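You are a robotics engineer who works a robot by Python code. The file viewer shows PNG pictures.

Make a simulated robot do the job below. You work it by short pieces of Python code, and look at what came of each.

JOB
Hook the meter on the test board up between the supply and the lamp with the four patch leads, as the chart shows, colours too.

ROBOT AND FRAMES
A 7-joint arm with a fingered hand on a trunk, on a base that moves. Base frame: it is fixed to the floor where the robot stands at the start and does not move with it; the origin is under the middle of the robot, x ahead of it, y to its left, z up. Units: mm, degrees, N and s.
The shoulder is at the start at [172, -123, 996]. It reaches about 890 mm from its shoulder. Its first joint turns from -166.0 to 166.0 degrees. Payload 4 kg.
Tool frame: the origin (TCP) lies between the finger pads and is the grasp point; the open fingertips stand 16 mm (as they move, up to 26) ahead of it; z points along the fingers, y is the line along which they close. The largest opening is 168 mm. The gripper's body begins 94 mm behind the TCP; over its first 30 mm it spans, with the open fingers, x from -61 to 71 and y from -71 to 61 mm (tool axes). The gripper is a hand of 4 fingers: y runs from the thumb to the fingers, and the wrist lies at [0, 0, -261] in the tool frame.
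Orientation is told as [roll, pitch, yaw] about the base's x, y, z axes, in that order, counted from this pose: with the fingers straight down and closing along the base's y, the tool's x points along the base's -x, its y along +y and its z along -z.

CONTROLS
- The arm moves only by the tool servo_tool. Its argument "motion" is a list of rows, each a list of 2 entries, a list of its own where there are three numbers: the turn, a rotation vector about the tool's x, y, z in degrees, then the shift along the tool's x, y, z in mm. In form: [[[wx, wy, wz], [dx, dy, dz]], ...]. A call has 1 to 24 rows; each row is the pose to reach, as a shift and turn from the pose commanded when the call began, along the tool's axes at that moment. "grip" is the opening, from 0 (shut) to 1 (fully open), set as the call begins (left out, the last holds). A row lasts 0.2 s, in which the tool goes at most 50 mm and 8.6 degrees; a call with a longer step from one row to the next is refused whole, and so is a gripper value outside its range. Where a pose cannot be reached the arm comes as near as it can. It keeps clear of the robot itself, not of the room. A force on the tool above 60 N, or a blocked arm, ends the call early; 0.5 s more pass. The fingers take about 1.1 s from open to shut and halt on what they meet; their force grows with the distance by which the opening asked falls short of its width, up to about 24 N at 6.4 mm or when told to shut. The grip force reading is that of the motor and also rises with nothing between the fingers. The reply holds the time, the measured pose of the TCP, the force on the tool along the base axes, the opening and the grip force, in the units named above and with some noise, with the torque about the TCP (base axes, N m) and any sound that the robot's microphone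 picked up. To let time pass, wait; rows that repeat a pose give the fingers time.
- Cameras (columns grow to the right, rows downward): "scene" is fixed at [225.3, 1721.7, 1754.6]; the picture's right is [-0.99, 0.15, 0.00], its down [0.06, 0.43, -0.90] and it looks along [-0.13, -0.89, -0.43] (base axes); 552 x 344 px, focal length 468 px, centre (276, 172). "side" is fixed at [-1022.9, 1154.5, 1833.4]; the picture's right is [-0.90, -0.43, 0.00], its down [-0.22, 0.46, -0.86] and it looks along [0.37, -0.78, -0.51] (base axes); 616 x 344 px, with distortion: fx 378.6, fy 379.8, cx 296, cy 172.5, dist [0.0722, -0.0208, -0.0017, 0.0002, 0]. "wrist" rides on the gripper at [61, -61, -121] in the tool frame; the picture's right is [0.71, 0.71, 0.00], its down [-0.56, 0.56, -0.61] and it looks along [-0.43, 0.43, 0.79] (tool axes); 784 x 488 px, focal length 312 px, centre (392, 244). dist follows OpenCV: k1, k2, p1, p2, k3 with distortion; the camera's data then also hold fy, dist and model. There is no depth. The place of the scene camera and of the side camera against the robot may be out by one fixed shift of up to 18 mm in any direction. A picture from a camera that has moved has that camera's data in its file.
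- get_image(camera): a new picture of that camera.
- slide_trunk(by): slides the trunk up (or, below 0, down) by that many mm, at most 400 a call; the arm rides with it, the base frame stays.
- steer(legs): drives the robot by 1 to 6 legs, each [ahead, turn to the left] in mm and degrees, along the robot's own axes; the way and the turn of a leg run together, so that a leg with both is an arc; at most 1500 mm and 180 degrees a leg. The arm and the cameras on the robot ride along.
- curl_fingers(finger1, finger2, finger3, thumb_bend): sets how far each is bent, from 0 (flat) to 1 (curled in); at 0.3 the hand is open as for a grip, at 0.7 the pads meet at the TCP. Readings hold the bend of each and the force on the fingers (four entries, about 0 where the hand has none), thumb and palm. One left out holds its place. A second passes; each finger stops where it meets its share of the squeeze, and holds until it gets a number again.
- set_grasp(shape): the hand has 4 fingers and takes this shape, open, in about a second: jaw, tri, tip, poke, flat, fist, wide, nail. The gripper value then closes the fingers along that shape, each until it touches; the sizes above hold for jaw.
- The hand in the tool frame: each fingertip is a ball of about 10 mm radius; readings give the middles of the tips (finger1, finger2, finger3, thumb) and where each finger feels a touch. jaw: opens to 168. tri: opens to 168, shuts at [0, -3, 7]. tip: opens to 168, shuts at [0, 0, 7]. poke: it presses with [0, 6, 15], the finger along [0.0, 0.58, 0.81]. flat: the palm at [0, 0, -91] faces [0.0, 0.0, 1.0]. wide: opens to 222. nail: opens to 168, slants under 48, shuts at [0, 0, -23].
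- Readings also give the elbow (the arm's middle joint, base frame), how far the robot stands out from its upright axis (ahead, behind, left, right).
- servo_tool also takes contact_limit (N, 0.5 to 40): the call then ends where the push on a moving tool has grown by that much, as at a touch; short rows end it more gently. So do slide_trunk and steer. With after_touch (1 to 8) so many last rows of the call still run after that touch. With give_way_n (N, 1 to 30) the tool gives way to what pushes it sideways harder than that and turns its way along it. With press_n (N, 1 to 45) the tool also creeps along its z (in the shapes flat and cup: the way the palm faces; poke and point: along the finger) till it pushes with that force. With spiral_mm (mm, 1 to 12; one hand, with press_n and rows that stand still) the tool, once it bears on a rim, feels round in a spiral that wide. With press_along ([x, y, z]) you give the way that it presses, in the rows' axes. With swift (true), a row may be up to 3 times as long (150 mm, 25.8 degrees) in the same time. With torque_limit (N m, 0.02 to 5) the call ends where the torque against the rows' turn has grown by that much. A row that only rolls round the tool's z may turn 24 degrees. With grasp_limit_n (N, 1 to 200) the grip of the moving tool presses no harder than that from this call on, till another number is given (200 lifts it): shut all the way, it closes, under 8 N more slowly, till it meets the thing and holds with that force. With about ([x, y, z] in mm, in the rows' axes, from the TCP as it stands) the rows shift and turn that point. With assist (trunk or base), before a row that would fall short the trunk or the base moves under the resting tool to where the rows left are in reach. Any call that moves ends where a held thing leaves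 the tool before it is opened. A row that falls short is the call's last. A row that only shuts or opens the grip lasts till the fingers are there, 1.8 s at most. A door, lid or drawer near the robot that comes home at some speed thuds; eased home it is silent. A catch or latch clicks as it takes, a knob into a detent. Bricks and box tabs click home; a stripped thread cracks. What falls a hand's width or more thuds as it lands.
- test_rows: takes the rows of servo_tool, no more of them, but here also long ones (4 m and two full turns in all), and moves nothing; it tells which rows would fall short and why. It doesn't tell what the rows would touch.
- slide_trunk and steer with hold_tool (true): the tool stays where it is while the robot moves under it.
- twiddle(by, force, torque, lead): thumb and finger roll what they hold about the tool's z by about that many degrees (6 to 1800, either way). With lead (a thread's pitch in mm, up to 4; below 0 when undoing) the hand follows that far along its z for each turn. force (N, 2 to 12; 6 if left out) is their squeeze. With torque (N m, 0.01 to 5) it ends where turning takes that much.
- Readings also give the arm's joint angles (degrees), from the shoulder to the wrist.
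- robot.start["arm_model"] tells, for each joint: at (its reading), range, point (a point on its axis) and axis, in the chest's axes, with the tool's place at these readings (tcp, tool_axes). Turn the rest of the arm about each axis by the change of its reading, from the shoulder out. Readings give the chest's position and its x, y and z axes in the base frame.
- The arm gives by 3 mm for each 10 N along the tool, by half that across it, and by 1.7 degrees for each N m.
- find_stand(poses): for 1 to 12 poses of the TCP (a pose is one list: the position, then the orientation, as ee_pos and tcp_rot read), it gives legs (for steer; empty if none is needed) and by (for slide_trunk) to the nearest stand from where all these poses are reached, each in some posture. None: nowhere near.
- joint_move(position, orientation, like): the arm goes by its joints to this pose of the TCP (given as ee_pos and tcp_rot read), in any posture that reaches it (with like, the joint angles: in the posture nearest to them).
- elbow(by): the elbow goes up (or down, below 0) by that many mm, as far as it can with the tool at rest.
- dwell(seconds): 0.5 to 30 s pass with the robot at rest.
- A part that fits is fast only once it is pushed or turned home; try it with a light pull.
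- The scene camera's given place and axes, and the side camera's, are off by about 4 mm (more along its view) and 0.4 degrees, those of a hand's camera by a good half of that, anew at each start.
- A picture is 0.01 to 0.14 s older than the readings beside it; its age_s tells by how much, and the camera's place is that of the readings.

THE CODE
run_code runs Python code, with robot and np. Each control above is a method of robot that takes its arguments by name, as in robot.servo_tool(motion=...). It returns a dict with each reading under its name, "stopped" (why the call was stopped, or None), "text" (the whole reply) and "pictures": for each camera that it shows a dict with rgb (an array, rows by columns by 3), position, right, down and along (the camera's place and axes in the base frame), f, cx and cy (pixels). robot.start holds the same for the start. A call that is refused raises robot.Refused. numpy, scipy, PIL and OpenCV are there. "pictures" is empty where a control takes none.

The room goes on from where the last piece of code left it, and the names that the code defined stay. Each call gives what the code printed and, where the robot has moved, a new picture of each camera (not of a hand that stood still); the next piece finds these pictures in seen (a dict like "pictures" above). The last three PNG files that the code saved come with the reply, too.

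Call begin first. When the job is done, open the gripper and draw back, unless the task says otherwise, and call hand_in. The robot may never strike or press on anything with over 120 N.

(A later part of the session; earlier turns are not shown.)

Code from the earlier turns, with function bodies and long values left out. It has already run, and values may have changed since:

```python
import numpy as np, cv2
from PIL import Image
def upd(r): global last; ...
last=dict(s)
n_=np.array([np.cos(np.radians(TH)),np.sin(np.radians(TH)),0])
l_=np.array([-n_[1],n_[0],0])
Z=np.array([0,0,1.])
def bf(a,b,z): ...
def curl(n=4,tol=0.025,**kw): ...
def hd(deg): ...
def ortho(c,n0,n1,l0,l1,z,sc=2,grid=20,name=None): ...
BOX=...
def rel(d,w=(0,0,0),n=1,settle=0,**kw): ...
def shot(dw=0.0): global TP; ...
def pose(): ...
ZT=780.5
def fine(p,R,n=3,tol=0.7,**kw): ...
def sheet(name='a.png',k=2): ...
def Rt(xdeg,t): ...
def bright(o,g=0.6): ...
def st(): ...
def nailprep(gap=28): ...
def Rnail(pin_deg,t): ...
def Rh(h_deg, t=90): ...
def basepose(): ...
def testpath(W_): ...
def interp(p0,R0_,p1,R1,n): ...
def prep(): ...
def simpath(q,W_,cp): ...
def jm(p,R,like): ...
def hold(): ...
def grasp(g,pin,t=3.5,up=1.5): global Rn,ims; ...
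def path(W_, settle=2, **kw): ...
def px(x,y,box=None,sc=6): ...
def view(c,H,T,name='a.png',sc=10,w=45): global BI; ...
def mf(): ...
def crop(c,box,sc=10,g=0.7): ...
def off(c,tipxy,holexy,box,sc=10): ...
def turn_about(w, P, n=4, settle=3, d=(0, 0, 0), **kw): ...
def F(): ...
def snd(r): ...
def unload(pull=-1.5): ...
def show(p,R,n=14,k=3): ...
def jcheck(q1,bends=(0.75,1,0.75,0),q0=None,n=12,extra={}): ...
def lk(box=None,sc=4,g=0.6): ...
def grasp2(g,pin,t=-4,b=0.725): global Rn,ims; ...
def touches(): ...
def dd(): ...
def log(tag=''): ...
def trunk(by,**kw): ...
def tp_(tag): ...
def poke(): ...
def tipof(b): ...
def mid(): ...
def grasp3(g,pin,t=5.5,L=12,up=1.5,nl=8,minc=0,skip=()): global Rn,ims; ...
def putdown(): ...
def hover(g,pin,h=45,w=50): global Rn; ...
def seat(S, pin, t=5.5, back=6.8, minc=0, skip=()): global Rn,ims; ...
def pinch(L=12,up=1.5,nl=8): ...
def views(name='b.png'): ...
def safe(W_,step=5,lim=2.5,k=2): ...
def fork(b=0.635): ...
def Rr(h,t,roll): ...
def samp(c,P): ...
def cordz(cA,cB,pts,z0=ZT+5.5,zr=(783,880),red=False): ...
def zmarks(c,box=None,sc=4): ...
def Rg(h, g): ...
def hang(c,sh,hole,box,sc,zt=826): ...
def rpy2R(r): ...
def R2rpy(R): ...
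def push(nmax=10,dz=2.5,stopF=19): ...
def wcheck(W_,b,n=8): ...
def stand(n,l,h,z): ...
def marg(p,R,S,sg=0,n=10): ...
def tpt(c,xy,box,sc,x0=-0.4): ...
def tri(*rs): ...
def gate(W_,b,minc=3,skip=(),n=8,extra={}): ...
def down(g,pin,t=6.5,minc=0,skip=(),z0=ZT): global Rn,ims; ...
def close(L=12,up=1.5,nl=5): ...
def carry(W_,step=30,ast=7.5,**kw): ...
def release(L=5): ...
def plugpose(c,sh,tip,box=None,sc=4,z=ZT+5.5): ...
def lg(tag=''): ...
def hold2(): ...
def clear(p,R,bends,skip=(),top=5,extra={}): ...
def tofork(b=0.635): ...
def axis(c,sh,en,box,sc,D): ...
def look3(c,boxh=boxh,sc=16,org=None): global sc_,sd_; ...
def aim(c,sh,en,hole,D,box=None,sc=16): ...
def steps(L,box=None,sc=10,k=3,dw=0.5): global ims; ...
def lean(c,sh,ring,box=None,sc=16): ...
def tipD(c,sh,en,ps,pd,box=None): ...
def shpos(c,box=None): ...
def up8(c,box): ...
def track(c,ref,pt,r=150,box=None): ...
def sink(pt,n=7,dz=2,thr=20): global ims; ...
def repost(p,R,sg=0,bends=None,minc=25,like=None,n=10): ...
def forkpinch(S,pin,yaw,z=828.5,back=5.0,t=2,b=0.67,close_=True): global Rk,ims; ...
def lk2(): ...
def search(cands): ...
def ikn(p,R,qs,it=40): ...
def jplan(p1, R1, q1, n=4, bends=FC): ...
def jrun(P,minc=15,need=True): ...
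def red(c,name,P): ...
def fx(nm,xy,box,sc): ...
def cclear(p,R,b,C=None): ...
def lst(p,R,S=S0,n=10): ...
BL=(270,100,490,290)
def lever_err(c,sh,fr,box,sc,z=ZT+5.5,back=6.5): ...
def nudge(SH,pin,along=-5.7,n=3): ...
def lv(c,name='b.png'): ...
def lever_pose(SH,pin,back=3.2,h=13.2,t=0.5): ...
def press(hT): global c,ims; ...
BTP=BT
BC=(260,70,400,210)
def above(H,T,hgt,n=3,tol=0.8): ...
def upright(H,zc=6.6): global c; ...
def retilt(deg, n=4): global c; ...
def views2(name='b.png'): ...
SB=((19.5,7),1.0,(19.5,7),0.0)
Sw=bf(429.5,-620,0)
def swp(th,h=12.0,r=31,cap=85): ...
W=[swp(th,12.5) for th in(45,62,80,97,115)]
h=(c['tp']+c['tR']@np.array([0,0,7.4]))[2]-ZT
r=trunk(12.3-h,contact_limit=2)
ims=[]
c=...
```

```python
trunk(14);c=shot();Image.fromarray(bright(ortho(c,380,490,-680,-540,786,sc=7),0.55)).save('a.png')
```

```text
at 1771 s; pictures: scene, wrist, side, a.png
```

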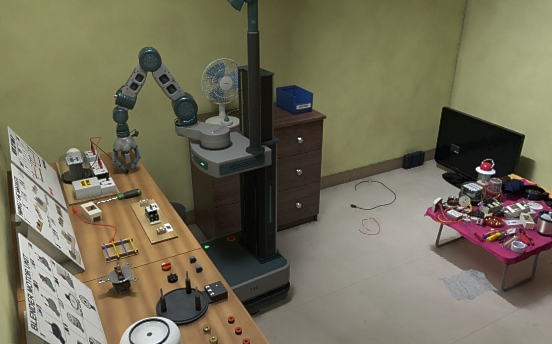

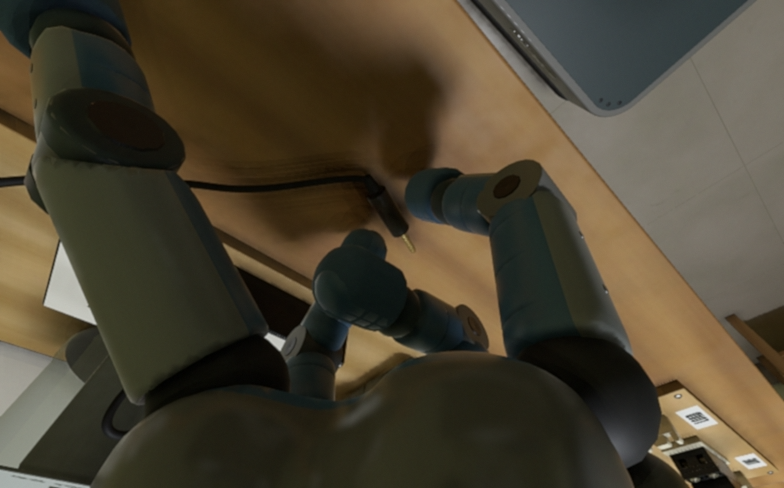

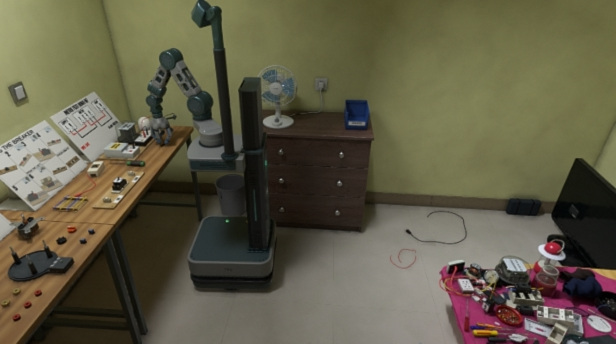

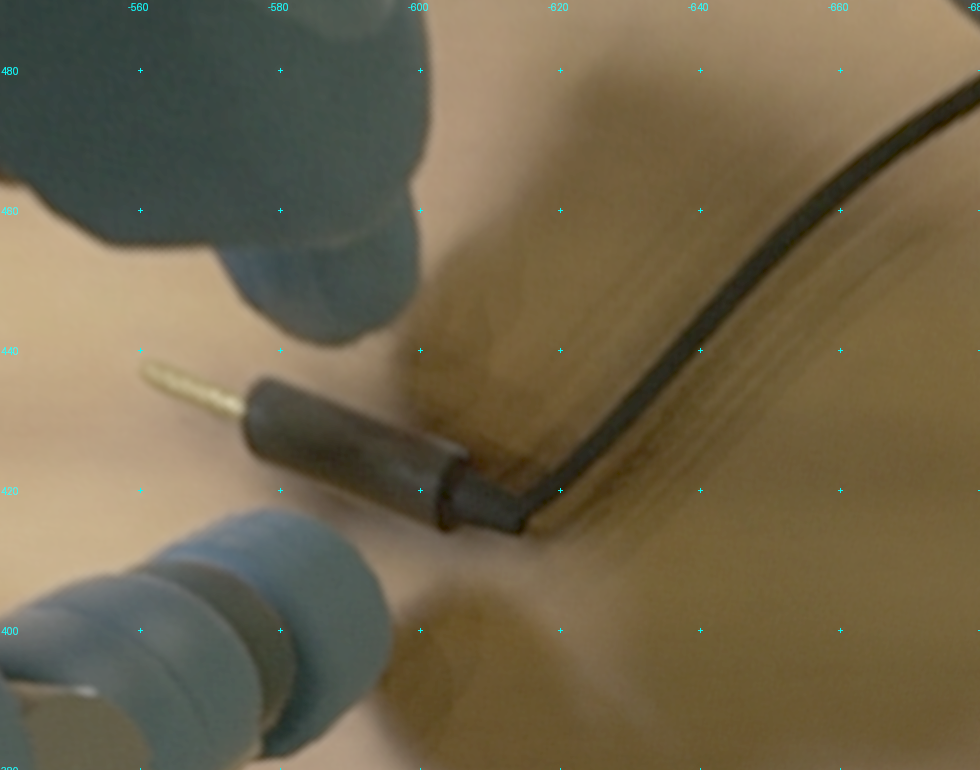

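```python
Sw=bf(415.5,-614,0)
W=[swp(th,12.7,r=38) for th in(82,96,110,118)];gate([swp(68,26,38),swp(68,12.7,38)]+W,SB,skip=('archB',),minc=1.5)
fine(*swp(68,24,38),tol=1.2,n=2);c=shot();h=(c['tp']+c['tR']@np.array([0,0,7.4]))[2]-ZT;r=trunk(12.5-h,contact_limit=2);print(r['stopped'],F());shot();ims=[]
assert not r['stopped']
for w in W:
    c=path([w],step=5,settle=2);print(F(),last['finger forces'][:3]);ims.append(crop(c,(290,120,510,320),2,0.6))
    if np.linalg.norm(F())>2.5:break
sheet(k=4);rel(3*n_,n=1);trunk(25);c=shot();Image.fromarray(bright(ortho(c,360,470,-680,-540,786,sc=7),0.55)).save('b.png')
```

```text
(16.0, 'table', 'f1tip') (2.7, 'table', 'f1tip') (2.7, 'table', 'f1tip') (2.7, 'table', 'f1tip') (2.7, 'table', 'f1tip') (2.7, 'table', 'f1tip') every row is in reach
at [ 429.28 -578.74  811.62] err [-0.45  0.03  0.62] F [-0.3, 0.6, -0.4] q [ 54. -41.  23. 131.  -0.  25. -79.] 
None [-0.2 -0.5 -0.4]
at [ 420.19 -576.16  799.66] err [-0.6   0.21 -0.04] 0.4 q [ 56. -43.  23. 134.  -0.  23. -92.] hold 0.0 chest 1080.1
[-0.1 -0.1 -0. ] [0.1, 0.0, 0.0]
at [ 410.88 -576.12  799.09] err [-0.65  0.09 -0.61] 0.4 q [ 56. -44.  22. 134.   0.  24. -95.] hold 0.0 chest 1080.1
[0.3 0.2 0.8] [0.0, 0.1, 0.2]
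at [ 403.64 -578.09  800.79] err [1.14 0.2  1.09] 0.3 q [ 57. -44.  21. 136.  -0.  22. -96.] hold 0.0 chest 1080.1
[-0.1  0.5  0.4] [0.0, 0.0, 0.1]
at [ 397.43 -581.15  800.72] err [-0.23 -0.7   1.02] 0.3 q [ 58. -44.  21. 137.  -0.  22. -96.] hold 0.0 chest 1080.1
[ 0.2  0.2 -0. ] [0.0, 0.0, 0.0]
at 1780 s; pictures: scene, wrist, side, a.png, b.png
```

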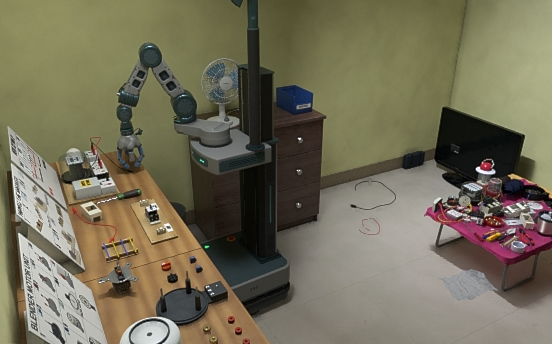

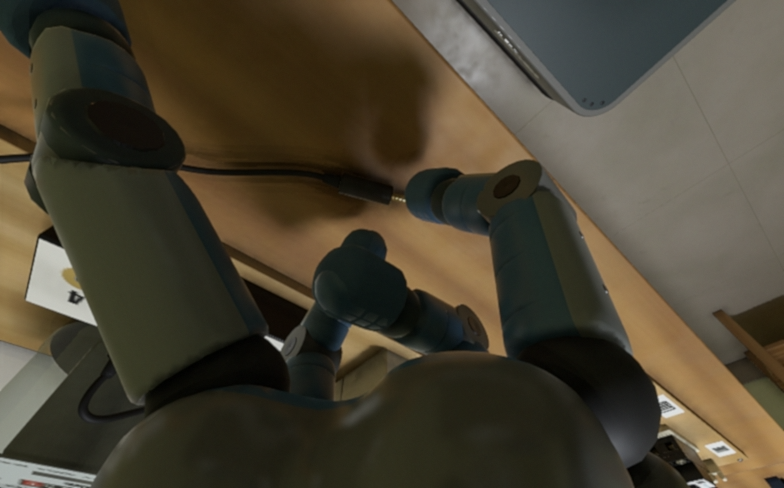

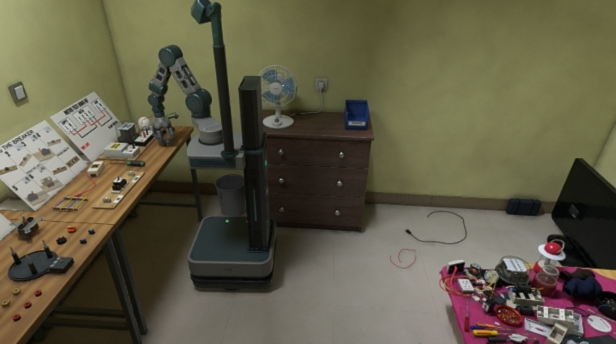

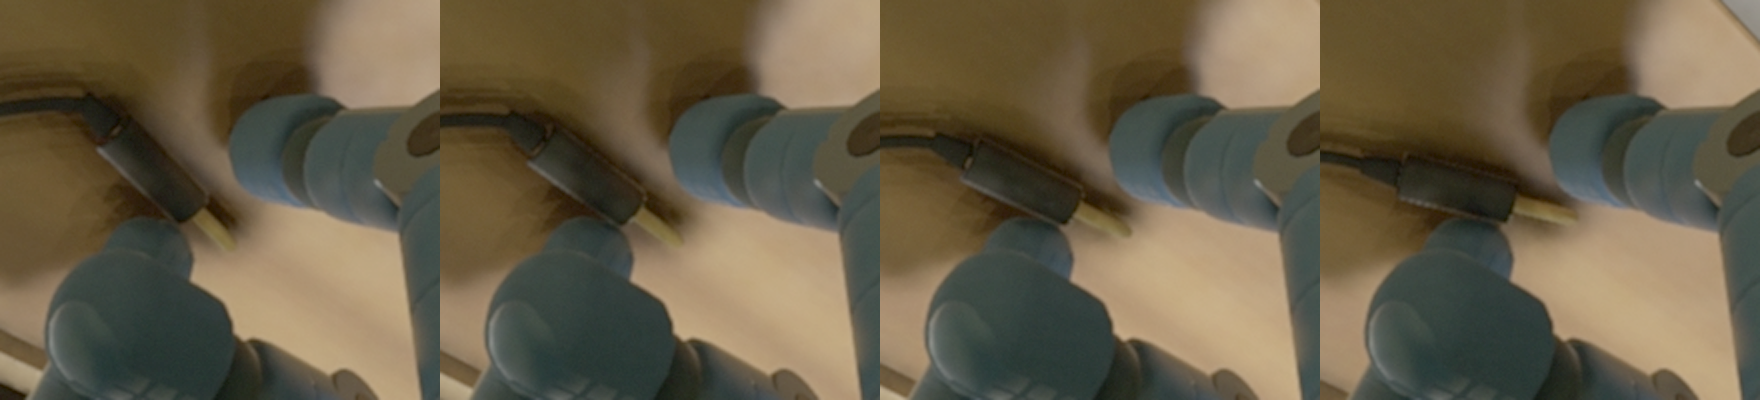

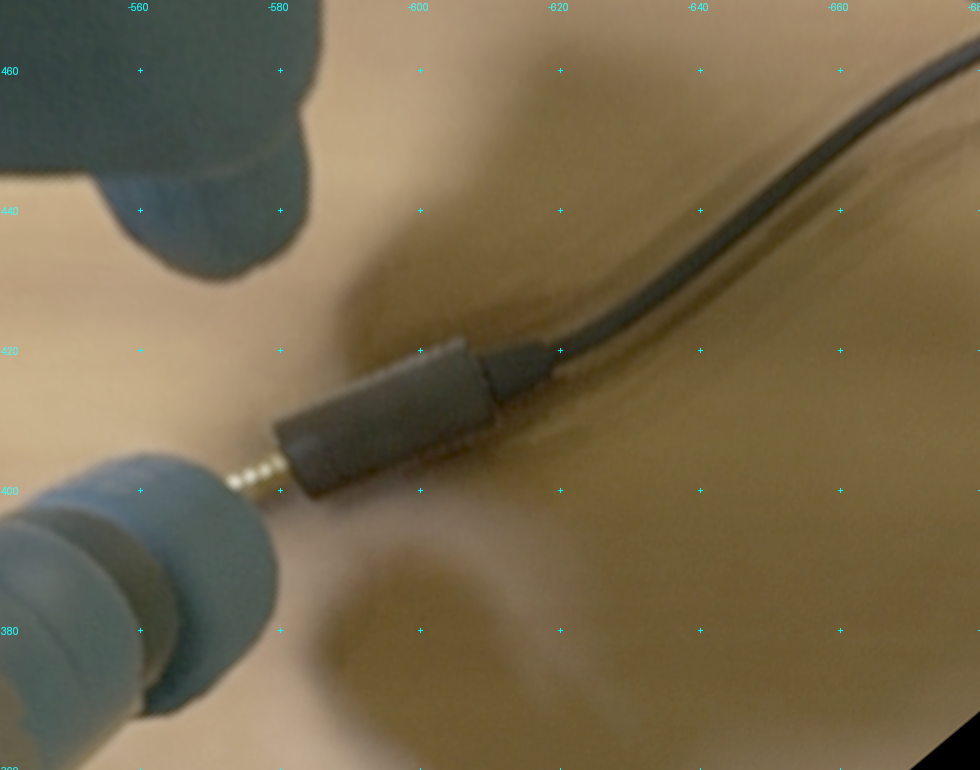

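```python
p0,Rc=pose();path([(p0+60*Z,Rc)]);upd(robot.curl_fingers(thumb_bend=0.53,finger1=0.64,finger3=0.64));curl(thumb_bend=0.53,tol=0.012);shot();LB=((22,7),1.0,(22,7),(45.5,7))
SH=bf(415.7,-609,786);pin=113.5;pl,Rl=lever_pose(SH,pin)
W=[(bf(400,-580,890),Rnail(30,0)),(bf(405,-590,890),Rnail(-25,0)),(pl+80*Z,Rl),(pl+10*Z,Rl)]
gate(W,LB,skip=('archB',));c=path(W,settle=3);print(F());st();Image.fromarray(crop(c,BL,5,0.55)).save('a.png')
```

```text
at [ 399.19 -580.9   885.24] err [-1.91 -0.61  1.67] 0.1 q [ 57. -43.   8. 136.  -0.  36. -97.] hold 0.0 chest 1104.3
fingers gap 35.3 bend [0.64, 1.0, 0.64, 0.53] tips [[22.4, -0.6, 7.2], [0.3, -23.7, -51.9], [-21.8, -0.5, 6.9], [0.6, -45.1, 7.5]] gf 0.0 [0.0, 0.0, 0.0, 0.0, 0.1, 0.1]
(64.8, 'archR', 'f3dist1.0') (74.8, 'archR', 'f2prox') (51.5, 'archR', 'f1dist1.0') (13.0, 'table', 'f1tip') every row is in reach
at [ 416.37 -613.65  808.81] err [-0.63 -1.66 -1.19] 0.1 q [ 38.  -8.  25. 136.  -0.  20.  39.] hold 0.0 chest 1104.4
[ 0.3 -0.4 -0.5]
  tips [[22.4, -0.6, 7.2], [0.3, -23.7, -51.9], [-21.8, -0.5, 6.9], [0.6, -45.1, 7.5]] ff [0.0, 0.1, 0.1, 0.0, 0.0] gf 0.2 F [1.0, 0.1, -0.4] [0.37, -0.24, -0.54] 
  touch
at 1792 s; pictures: scene, wrist, side, a.png
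```

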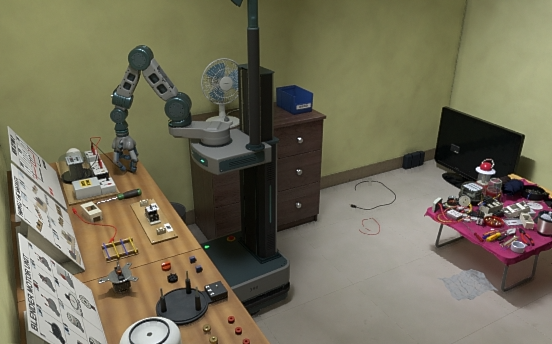

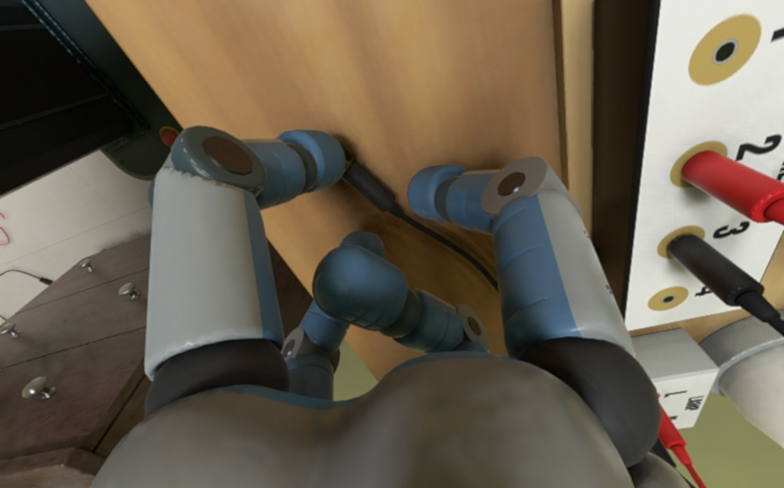

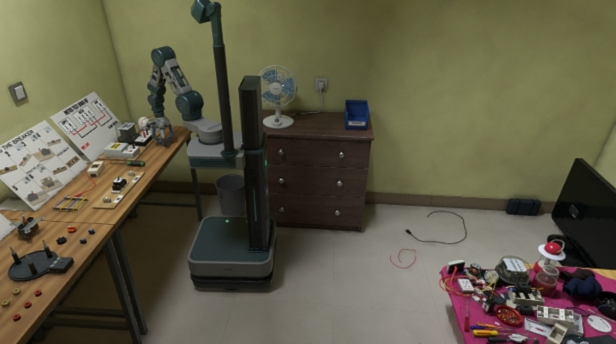

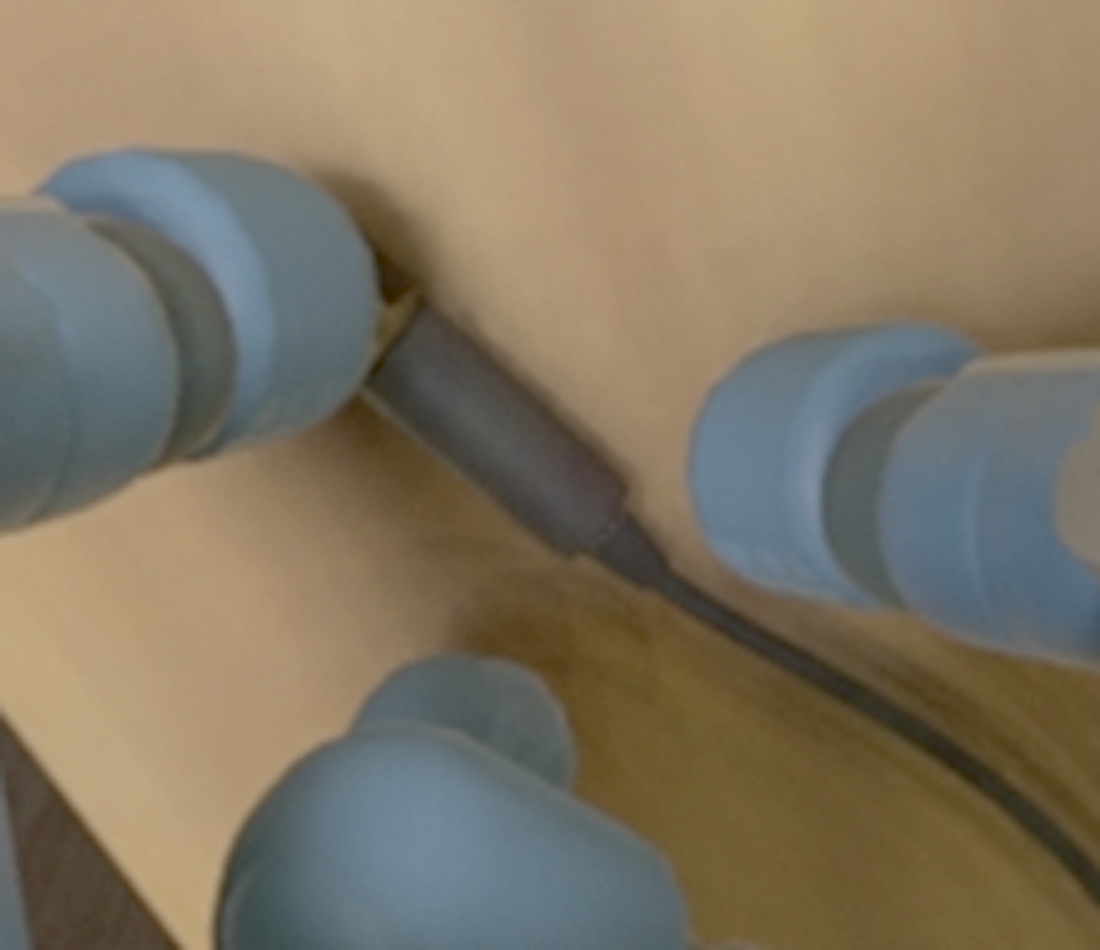

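```python
SH,pin=lever_err(c,(596,525),(391,336),BL,5)
pl,Rl=lever_pose(SH,pin,back=3.5,t=1.7);path([(pl+9*Z,Rl)],step=5)
hT=nudge(SH,pin,along=-3.5,n=4);z0T=last['fingertips'][3][2]
def press(hT):
    global ims,c
    ims=[];r=trunk(-(hT-17),contact_limit=2.2)
    for k in range(7):
        c=shot();t=np.array(last['fingertips']);print('thumb h %.1f fork h %.1f'%((c['tp']+c['tR']@t[3])[2]-ZT,(c['tp']+c['tR']@(t[0]+t[2])/2)[2]-ZT),r['stopped'] and 'stop',F(),last['finger forces'][:5],t[3]);ims.append(crop(c,BL,2,0.55))
        if max(last['finger forces'][:5])>0.7 or k==6 or (c['tp']+c['tR']@t[3])[2]-ZT<12.3:break
        r=trunk(-1.0,contact_limit=2.2)
    sheet(k=3);lv(c)
press(hT)
```

```text
shoulder [ 413.4 -611.   786. ] heading 111.6 len 29.8 hand heading 113.5
fork along -3.0 across -2.1 h 21.3 | thumb from face 11.6 across -0.9 h 21.2
at [ 414.65 -615.49  810.11] err [-0.09 -1.11  1.11] 0.3 q [ 38.  -7.  25. 135.  -1.  21.  40.] hold 0.0 chest 1104.4
  err along 0.5 across 0.3 h 23.3
thumb h 15.5 fork h 14.8 None [ 0.2 -0.4  0.6] [0.0, 0.0, 0.0, 0.1, 0.1] [  0.6 -45.1   7.5]
thumb h 15.8 fork h 15.1 None [-0.1 -0.9  0.4] [0.0, 0.0, 0.1, 0.1, 0.1] [  0.6 -45.1   7.5]
thumb h 15.5 fork h 14.8 None [-0.   0.5  0.5] [0.1, 0.1, 0.0, 0.0, 0.2] [  0.6 -45.1   7.5]
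thumb h 14.3 fork h 13.5 None [-0.4  0.3  0.9] [0.0, 0.0, 0.0, 0.0, 0.3] [  0.6 -45.1   7.5]
thumb h 14.1 fork h 13.3 stop [ 0.3 -0.3  0.9] [0.0, 0.0, 0.0, 0.0, 0.8] [  0.6 -45.1   7.5]
at 1796 s; pictures: scene, wrist, side, a.png, b.png
```

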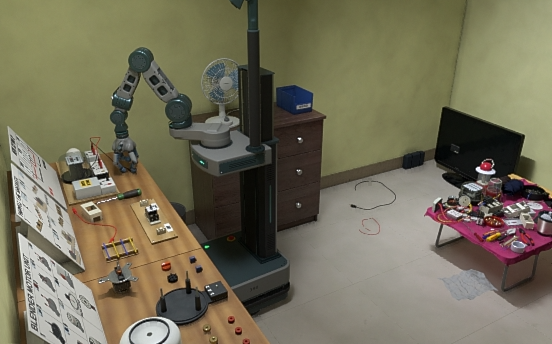

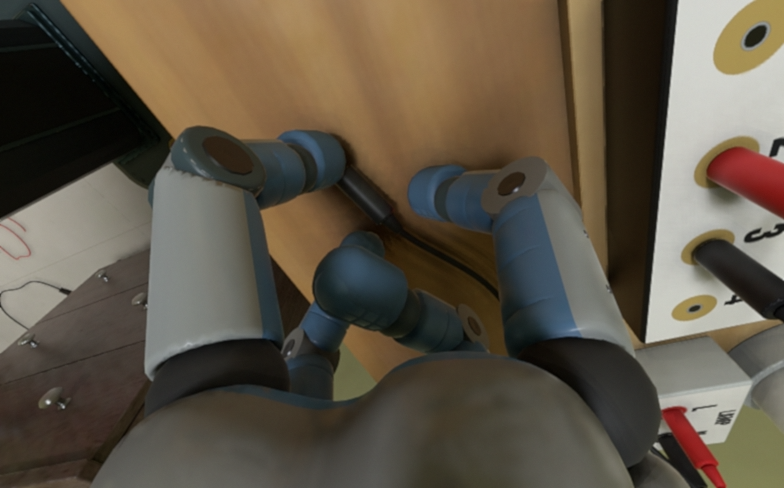

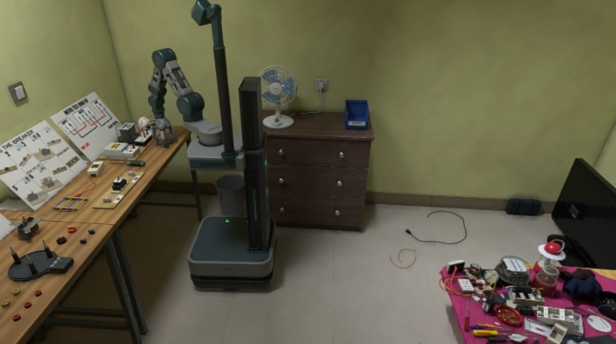

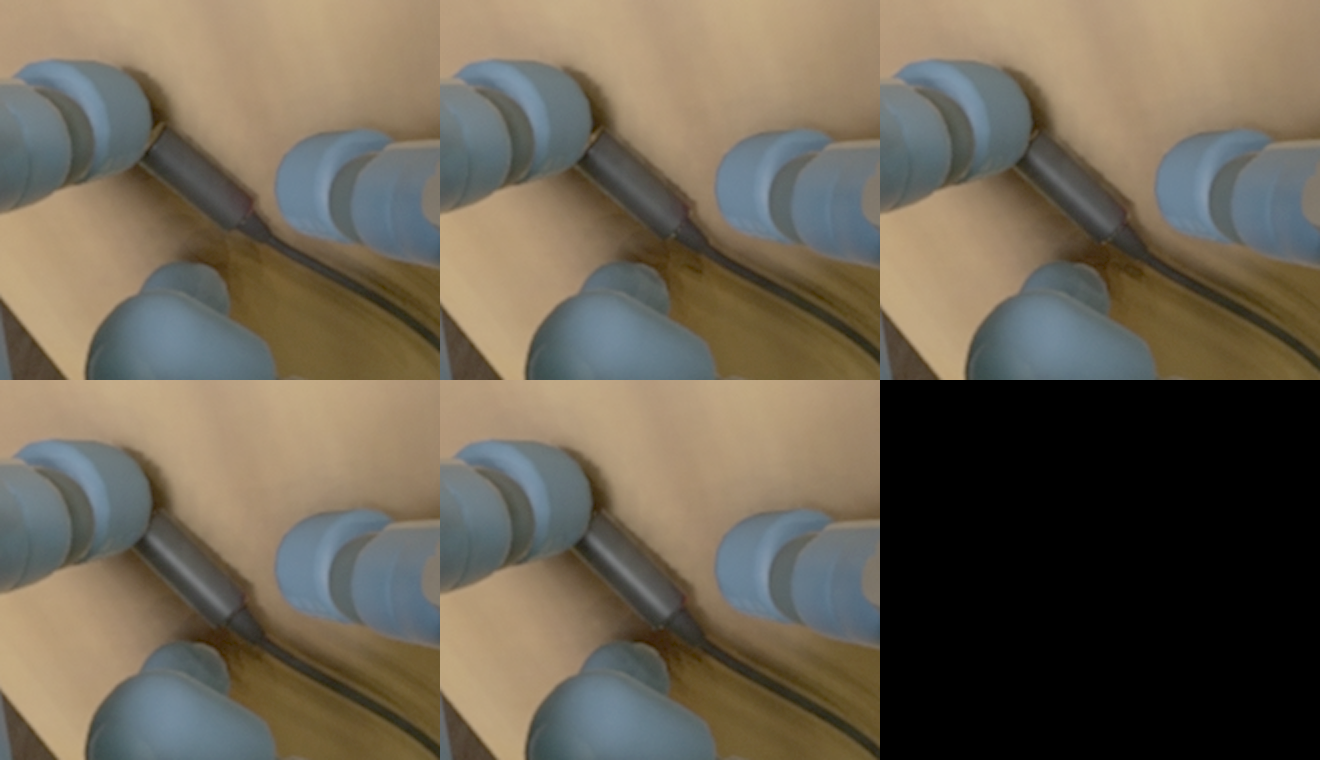

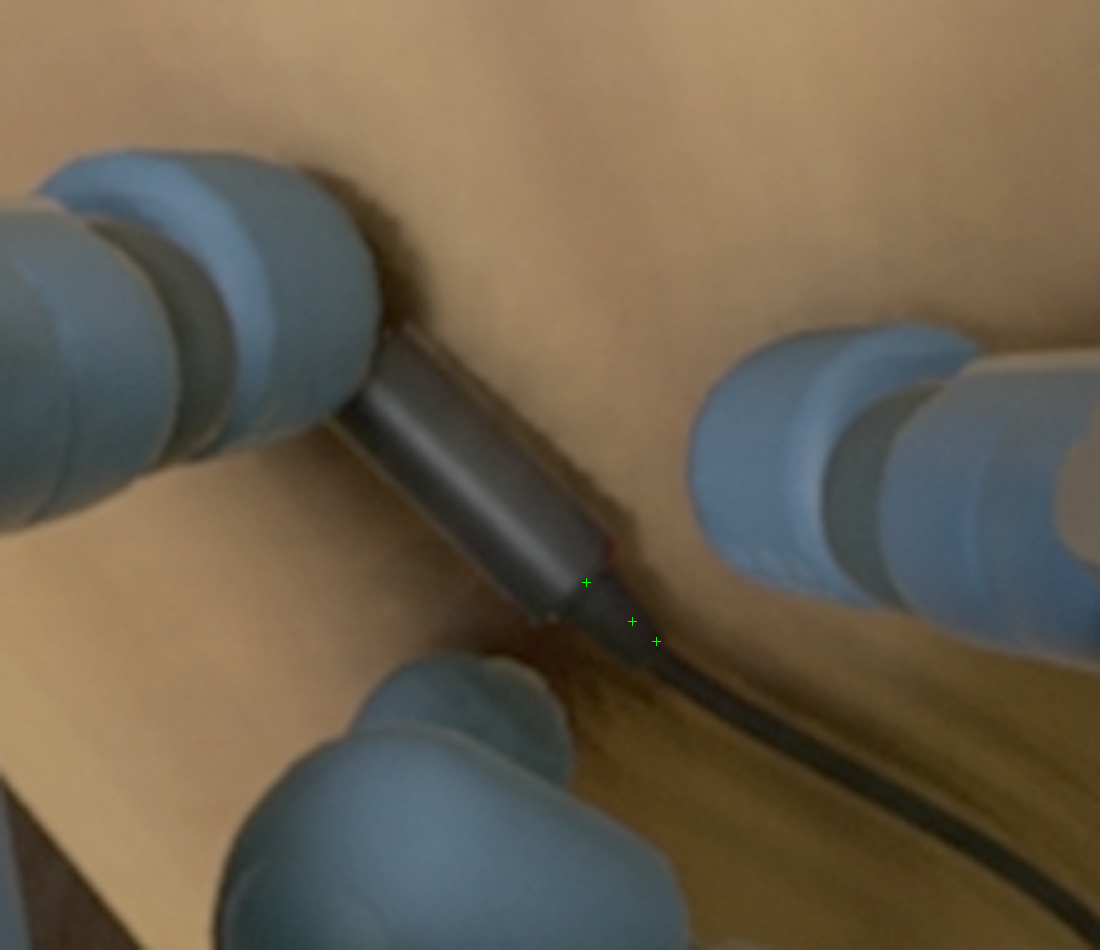

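```python
ims=[]
for b in(0.67,0.695,0.72):
    upd(robot.curl_fingers(finger1=b,finger3=b));st()
c=shot();ims.append(crop(c,BTP,4,0.55));assert hold()>4
p0,Rc=pose();c=path([(p0+20*Z-3*l_,Rc),(p0+85*Z-25*l_+5*n_,Rc)],step=14);st();ims.append(crop(c,BTP,4,0.55));assert hold()>4
upd(robot.curl_fingers(thumb_bend=0.585));c=shot();st();ims.append(crop(c,BTP,4,0.55))
upd(robot.curl_fingers(thumb_bend=0.32));upd(robot.curl_fingers(thumb_bend=0.32));c=shot();st();sheet(k=3)
Image.fromarray(crop(c,BTP,8,0.55)).save('b.png')
```

```text
tips [[15.6, 0.6, 7.4], [0.3, -23.7, -51.9], [-15.8, 0.1, 8.0], [-0.8, -44.9, 5.9]] ff [0.0, 0.0, 0.0, 0.0, 0.2] gf 0.3 F [-0.2, 0.2, -0.3] [-0.22, 0.02, 0.65] 
  touch 
  tips [[12.1, 0.0, 6.0], [0.3, -23.7, -51.9], [-10.7, -0.6, 7.0], [0.5, -44.5, 6.5]] ff [1.4, 0.0, 1.7, 0.0, 1.6] gf 1.9 F [-0.3, -0.2, 2.0] [-0.04, -0.17, 0.67] 
  touch [[3.9, -1.4, 7.3], -, [-5.0, -3.8, 7.9], [-1.3, -47.2, 16.9]]
  tips [[9.9, 0.4, 6.5], [0.3, -23.7, -51.9], [-9.8, 0.3, 6.7], [0.5, -44.5, 6.5]] ff [7.0, 0.1, 7.0, 0.0, 2.6] gf 9.1 F [-0.5, 0.7, 1.7] [-0.1, -0.23, 0.62] 
  touch [[3.2, -0.5, 6.2], -, [-3.5, -2.7, 5.9], [0.1, -46.5, 17.5]]
at [ 421.49 -637.56  885.44] err [ 2.11  0.94 -0.47] 0.1 q [ 41.  -8.  11. 130.  -1.  40.  39.] hold 7.0 chest 1096.3
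  tips [[9.9, 0.4, 6.5], [0.3, -23.7, -51.9], [-9.8, 0.3, 6.7], [0.0, -46.4, 6.8]] ff [7.0, 0.0, 7.3, 0.0, 0.0] gf 6.8 F [0.1, -1.3, -0.2] [-0.52, 0.31, 0.73] 
  touch [[3.2, -0.6, 6.0], -, [-2.6, -1.2, 6.0], -]
  tips [[9.9, 0.4, 6.5], [0.3, -23.7, -51.9], [-9.8, 0.3, 6.7], [0.2, -33.4, 8.9]] ff [8.5, 0.0, 8.8, 0.1, 7.4] gf 12.3 F [-0.3, 0.4, 0.9] [-0.01, -0.01, -0.25] 
  touch [[3.8, -2.2, 6.6], -, [-3.7, -2.3, 7.2], [0.3, -32.9, 17.9]]
  tips [[9.9, 0.4, 6.5], [0.3, -23.7, -51.9], [-9.8, 0.3, 6.7], [-0.2, -90.2, 6.4]] ff [7.5, 0.0, 7.4, 0.1, 0.0] gf 7.8 F [-0.1, 0.6, 0.6] [0.03, -0.01, -0.13] 
  touch [[2.6, -0.8, 6.6], -, [-3.3, -1.6, 6.3], -]
at 1805 s; pictures: scene, wrist, side, a.png, b.png
```

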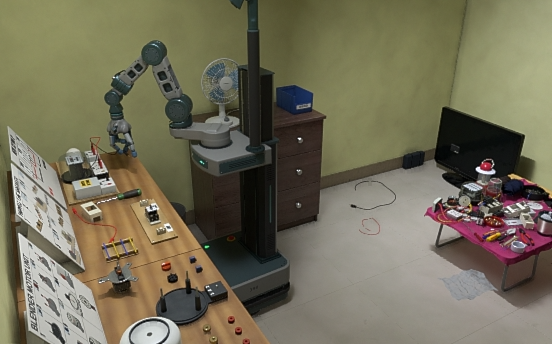

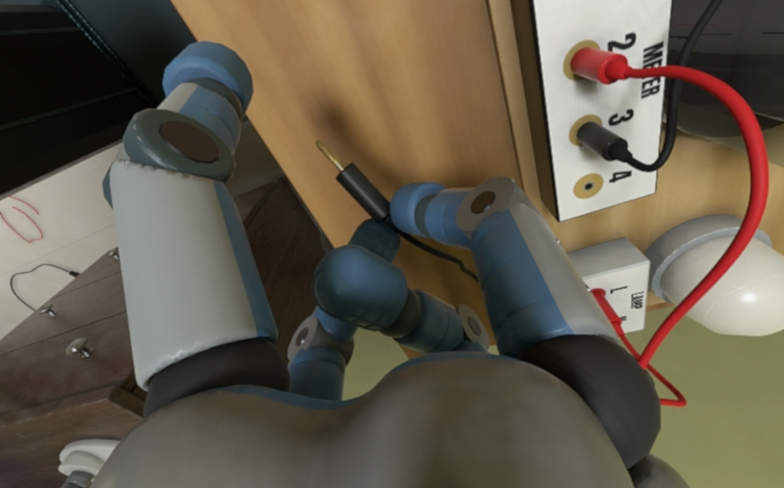

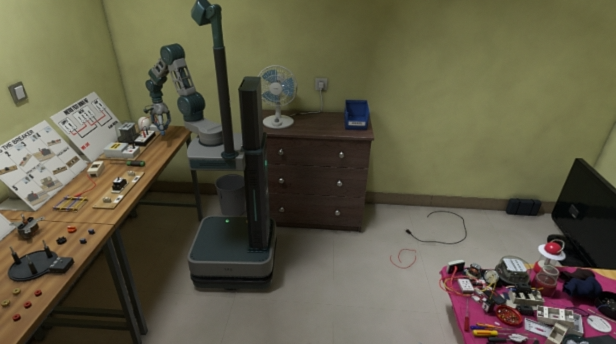

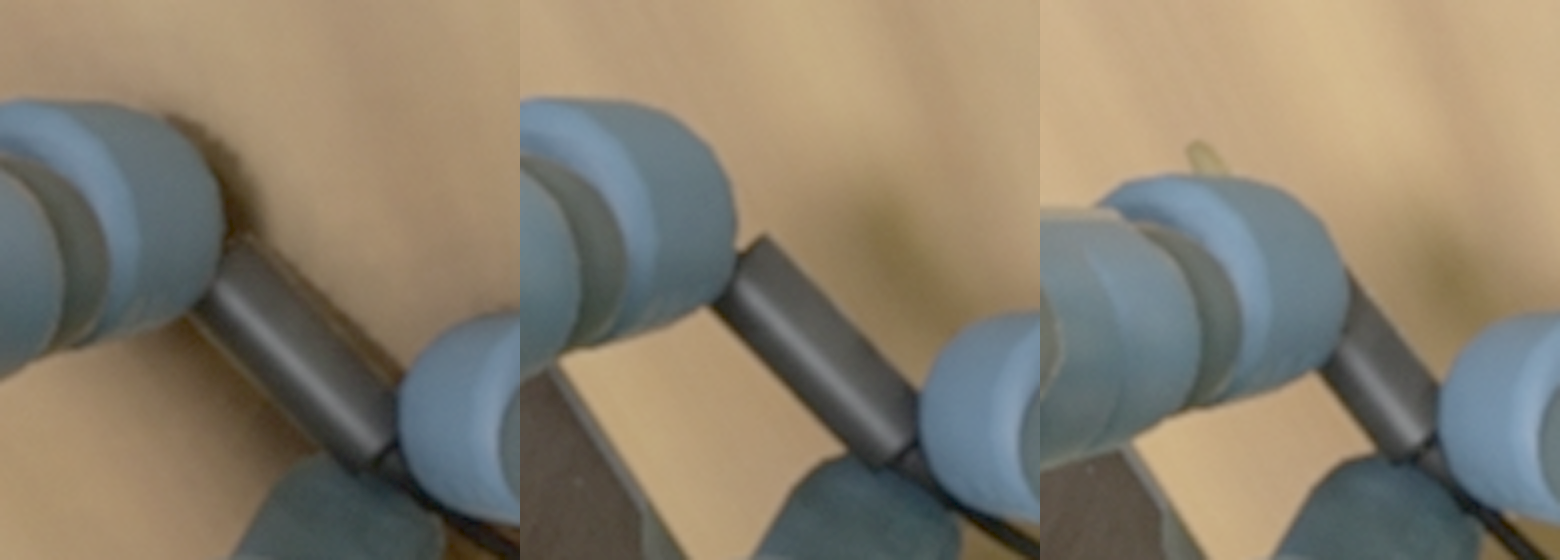

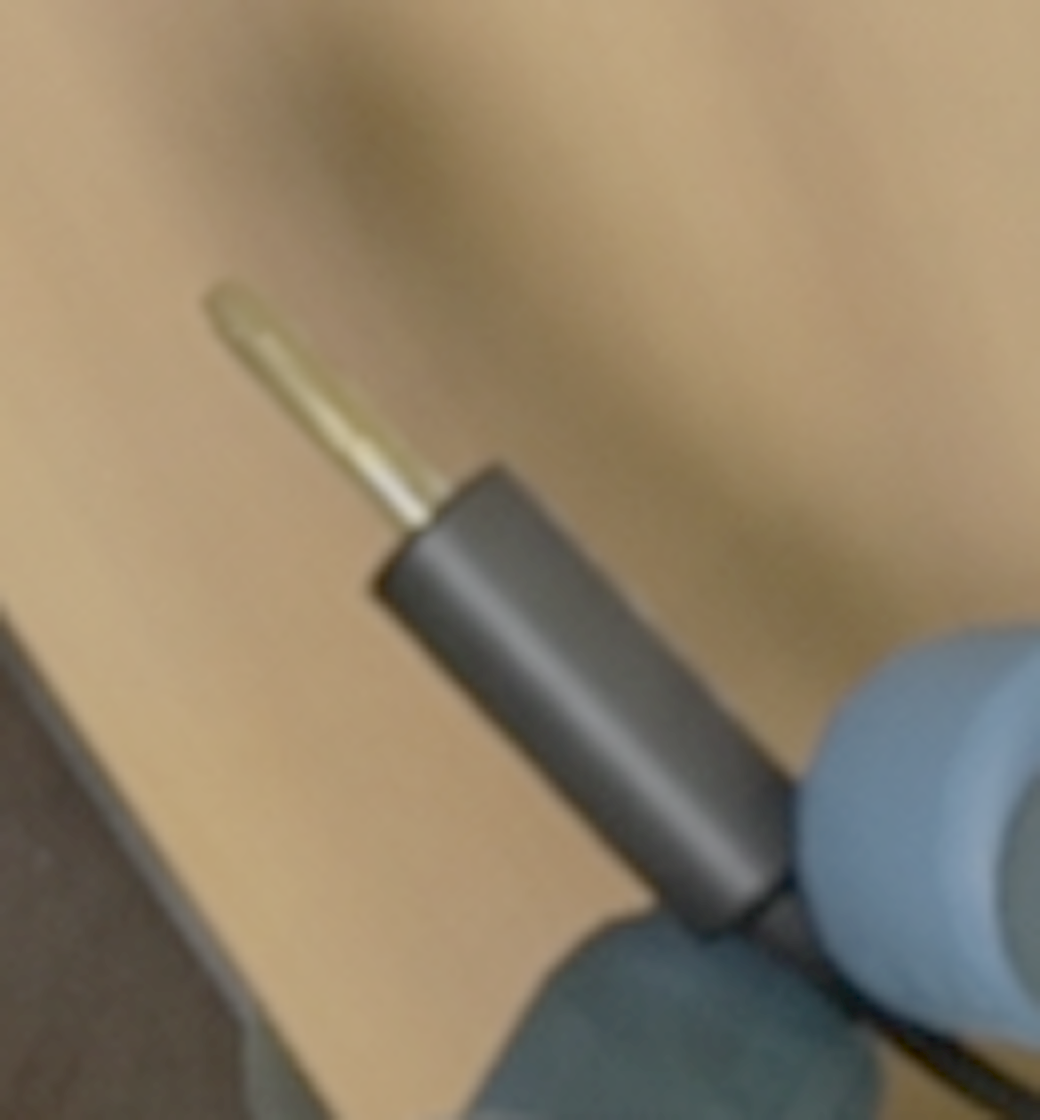

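```python
T=tpt(c,(222,295),BTP,8,-0.6);H=bf(533.5,-693,823.4);print(T)
HB=((10,6),1.0,(10,6),(90,6.5));SKP=('archR','archR2','archB')
for h in(10,20,30):
  for t in(48,52,55):
    R=Rnail(h,-t);p=H-3*Z-R@T;print(h,t,clear(p,R,HB,top=4,skip=SKP))
views()
```

```text
[ -0.6  -51.92  21.96]
10 48 [(-12.4, 'pM3', 'f1dist0.6'), (5.2, 'board', 'f4tip'), (5.6, 'meter', 'f3tip'), (7.0, 'metT', 'f4tip')]
10 52 [(-9.3, 'pM3', 'f1dist0.6'), (2.3, 'board', 'f4tip'), (5.7, 'metT', 'f4tip'), (9.1, 'meter', 'f3tip')]
10 55 [(-5.7, 'pM3', 'f1dist0.6'), (0.2, 'board', 'f4tip'), (4.6, 'metT', 'f4tip'), (8.1, 'table', 'f4tip')]
20 48 [(-8.4, 'pM3', 'f1dist0.6'), (3.9, 'meter', 'f3tip'), (4.6, 'board', 'f4tip'), (5.4, 'metT', 'f4tip')]
20 52 [(-4.7, 'pM3', 'f1dist0.4'), (1.8, 'board', 'f4tip'), (4.2, 'metT', 'f4tip'), (7.4, 'meter', 'f3tip')]
20 55 [(-3.3, 'pM3', 'f1dist0.4'), (-0.2, 'board', 'f4tip'), (3.1, 'metT', 'f4tip'), (8.1, 'table', 'f4tip')]
30 48 [(-5.7, 'pM3', 'f1dist0.4'), (2.8, 'metT', 'f4tip'), (4.0, 'meter', 'f3tip'), (4.1, 'board', 'f4tip')]
30 52 [(-3.0, 'pM3', 'f1dist0.4'), (1.4, 'board', 'f4tip'), (1.7, 'metT', 'f4tip'), (7.0, 'meter', 'f3tip')]
30 55 [(-0.4, 'board', 'f4tip'), (-0.2, 'pM3', 'f1dist0.4'), (0.7, 'metT', 'f4tip'), (8.1, 'table', 'f4tip')]
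at 1805 s; pictures: b.png
```

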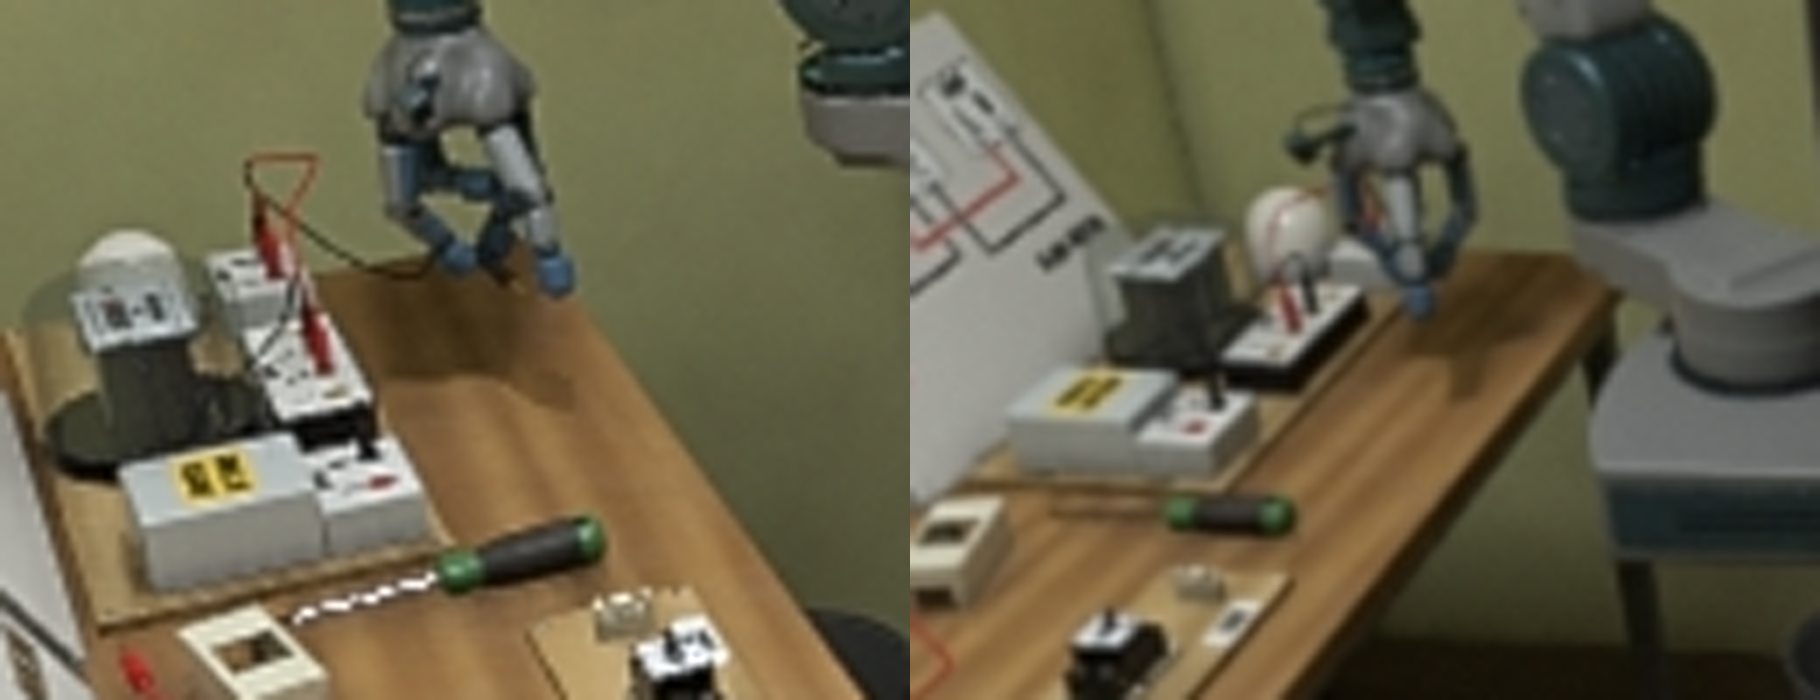

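```python
BOX['pM3']=(528,542,-661,-647,823,868);BOX['cM3']=(528,570,-661,-647,868,905);SKP=('archR','archR2','archB','cM3')
W=[(bf(440,-665,920),Rnail(-30,-18)),(bf(465,-700,925),Rnail(10,-38)),(bf(500,-705,915),Rnail(22,-51))]
gate(W,HB,skip=SKP)
for w in W:
    c=path([w],step=18,settle=1);print(F(),touches())
    if hold()<3 or np.linalg.norm(F())>2.5:break
upd(robot.curl_fingers(thumb_bend=0.58));st();upd(robot.curl_fingers(thumb_bend=0.32));upd(robot.curl_fingers(thumb_bend=0.32));c=shot();st()
views();Image.fromarray(crop(c,BC,7,0.7)).save('a.png')
```

```text
(74.1, 'pM2', 'f1dist0.8') (74.5, 'table', 'f4tip') (50.9, 'pM3', 'f1tip') every row is in reach
at [ 437.43 -663.77  920.97] err [-2.57  1.23  0.97] 0.4 q [ 48. -18.  -3. 142.   1.  23.   2.] hold 7.4 chest 1096.3
[-0.3  0.2 -0.6] [[2.8, -1.1, 5.9], None, [-2.9, -0.9, 5.3], None]
at [ 466.89 -702.37  925.11] err [ 1.89 -2.37  0.11] 0.3 q [ 72. -21.  14. 134. -32.   9. -47.] hold 7.4 chest 1096.3
[-1.1  0.5  0.2] [[3.1, -0.1, 6.2], None, [-3.3, -1.6, 5.5], None]
at [ 498.07 -703.94  912.95] err [-1.93  1.06 -2.05] 0.3 q [ 78. -20.  33. 122. -50.   6. -63.] hold 7.3 chest 1096.3
[ 0.5 -0.3 -0.6] [[3.3, -1.1, 6.3], None, [-3.1, -1.3, 5.6], None]
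  tips [[9.9, 0.4, 6.5], [0.3, -23.7, -51.9], [-9.8, 0.3, 6.7], [-0.5, -35.2, 5.0]] ff [7.0, 0.0, 7.1, 0.1, 3.3] gf 9.2 F [0.1, 1.0, -0.2] [-0.07, 0.01, -0.14] 
  touch [[3.1, -1.0, 7.4], -, [-3.3, -0.9, 7.0], [0.6, -34.6, 16.5]]
  tips [[9.9, 0.4, 6.5], [0.3, -23.7, -51.9], [-9.8, 0.3, 6.7], [0.1, -90.0, 7.0]] ff [7.5, 0.1, 7.4, 0.1, 0.1] gf 7.4 F [0.3, -1.0, 0.1] [-0.36, 0.02, -0.03] 
  touch [[3.6, -0.9, 5.2], -, [-3.4, -1.0, 5.4], -]
at 1814 s; pictures: scene, wrist, side, b.png, a.png
```

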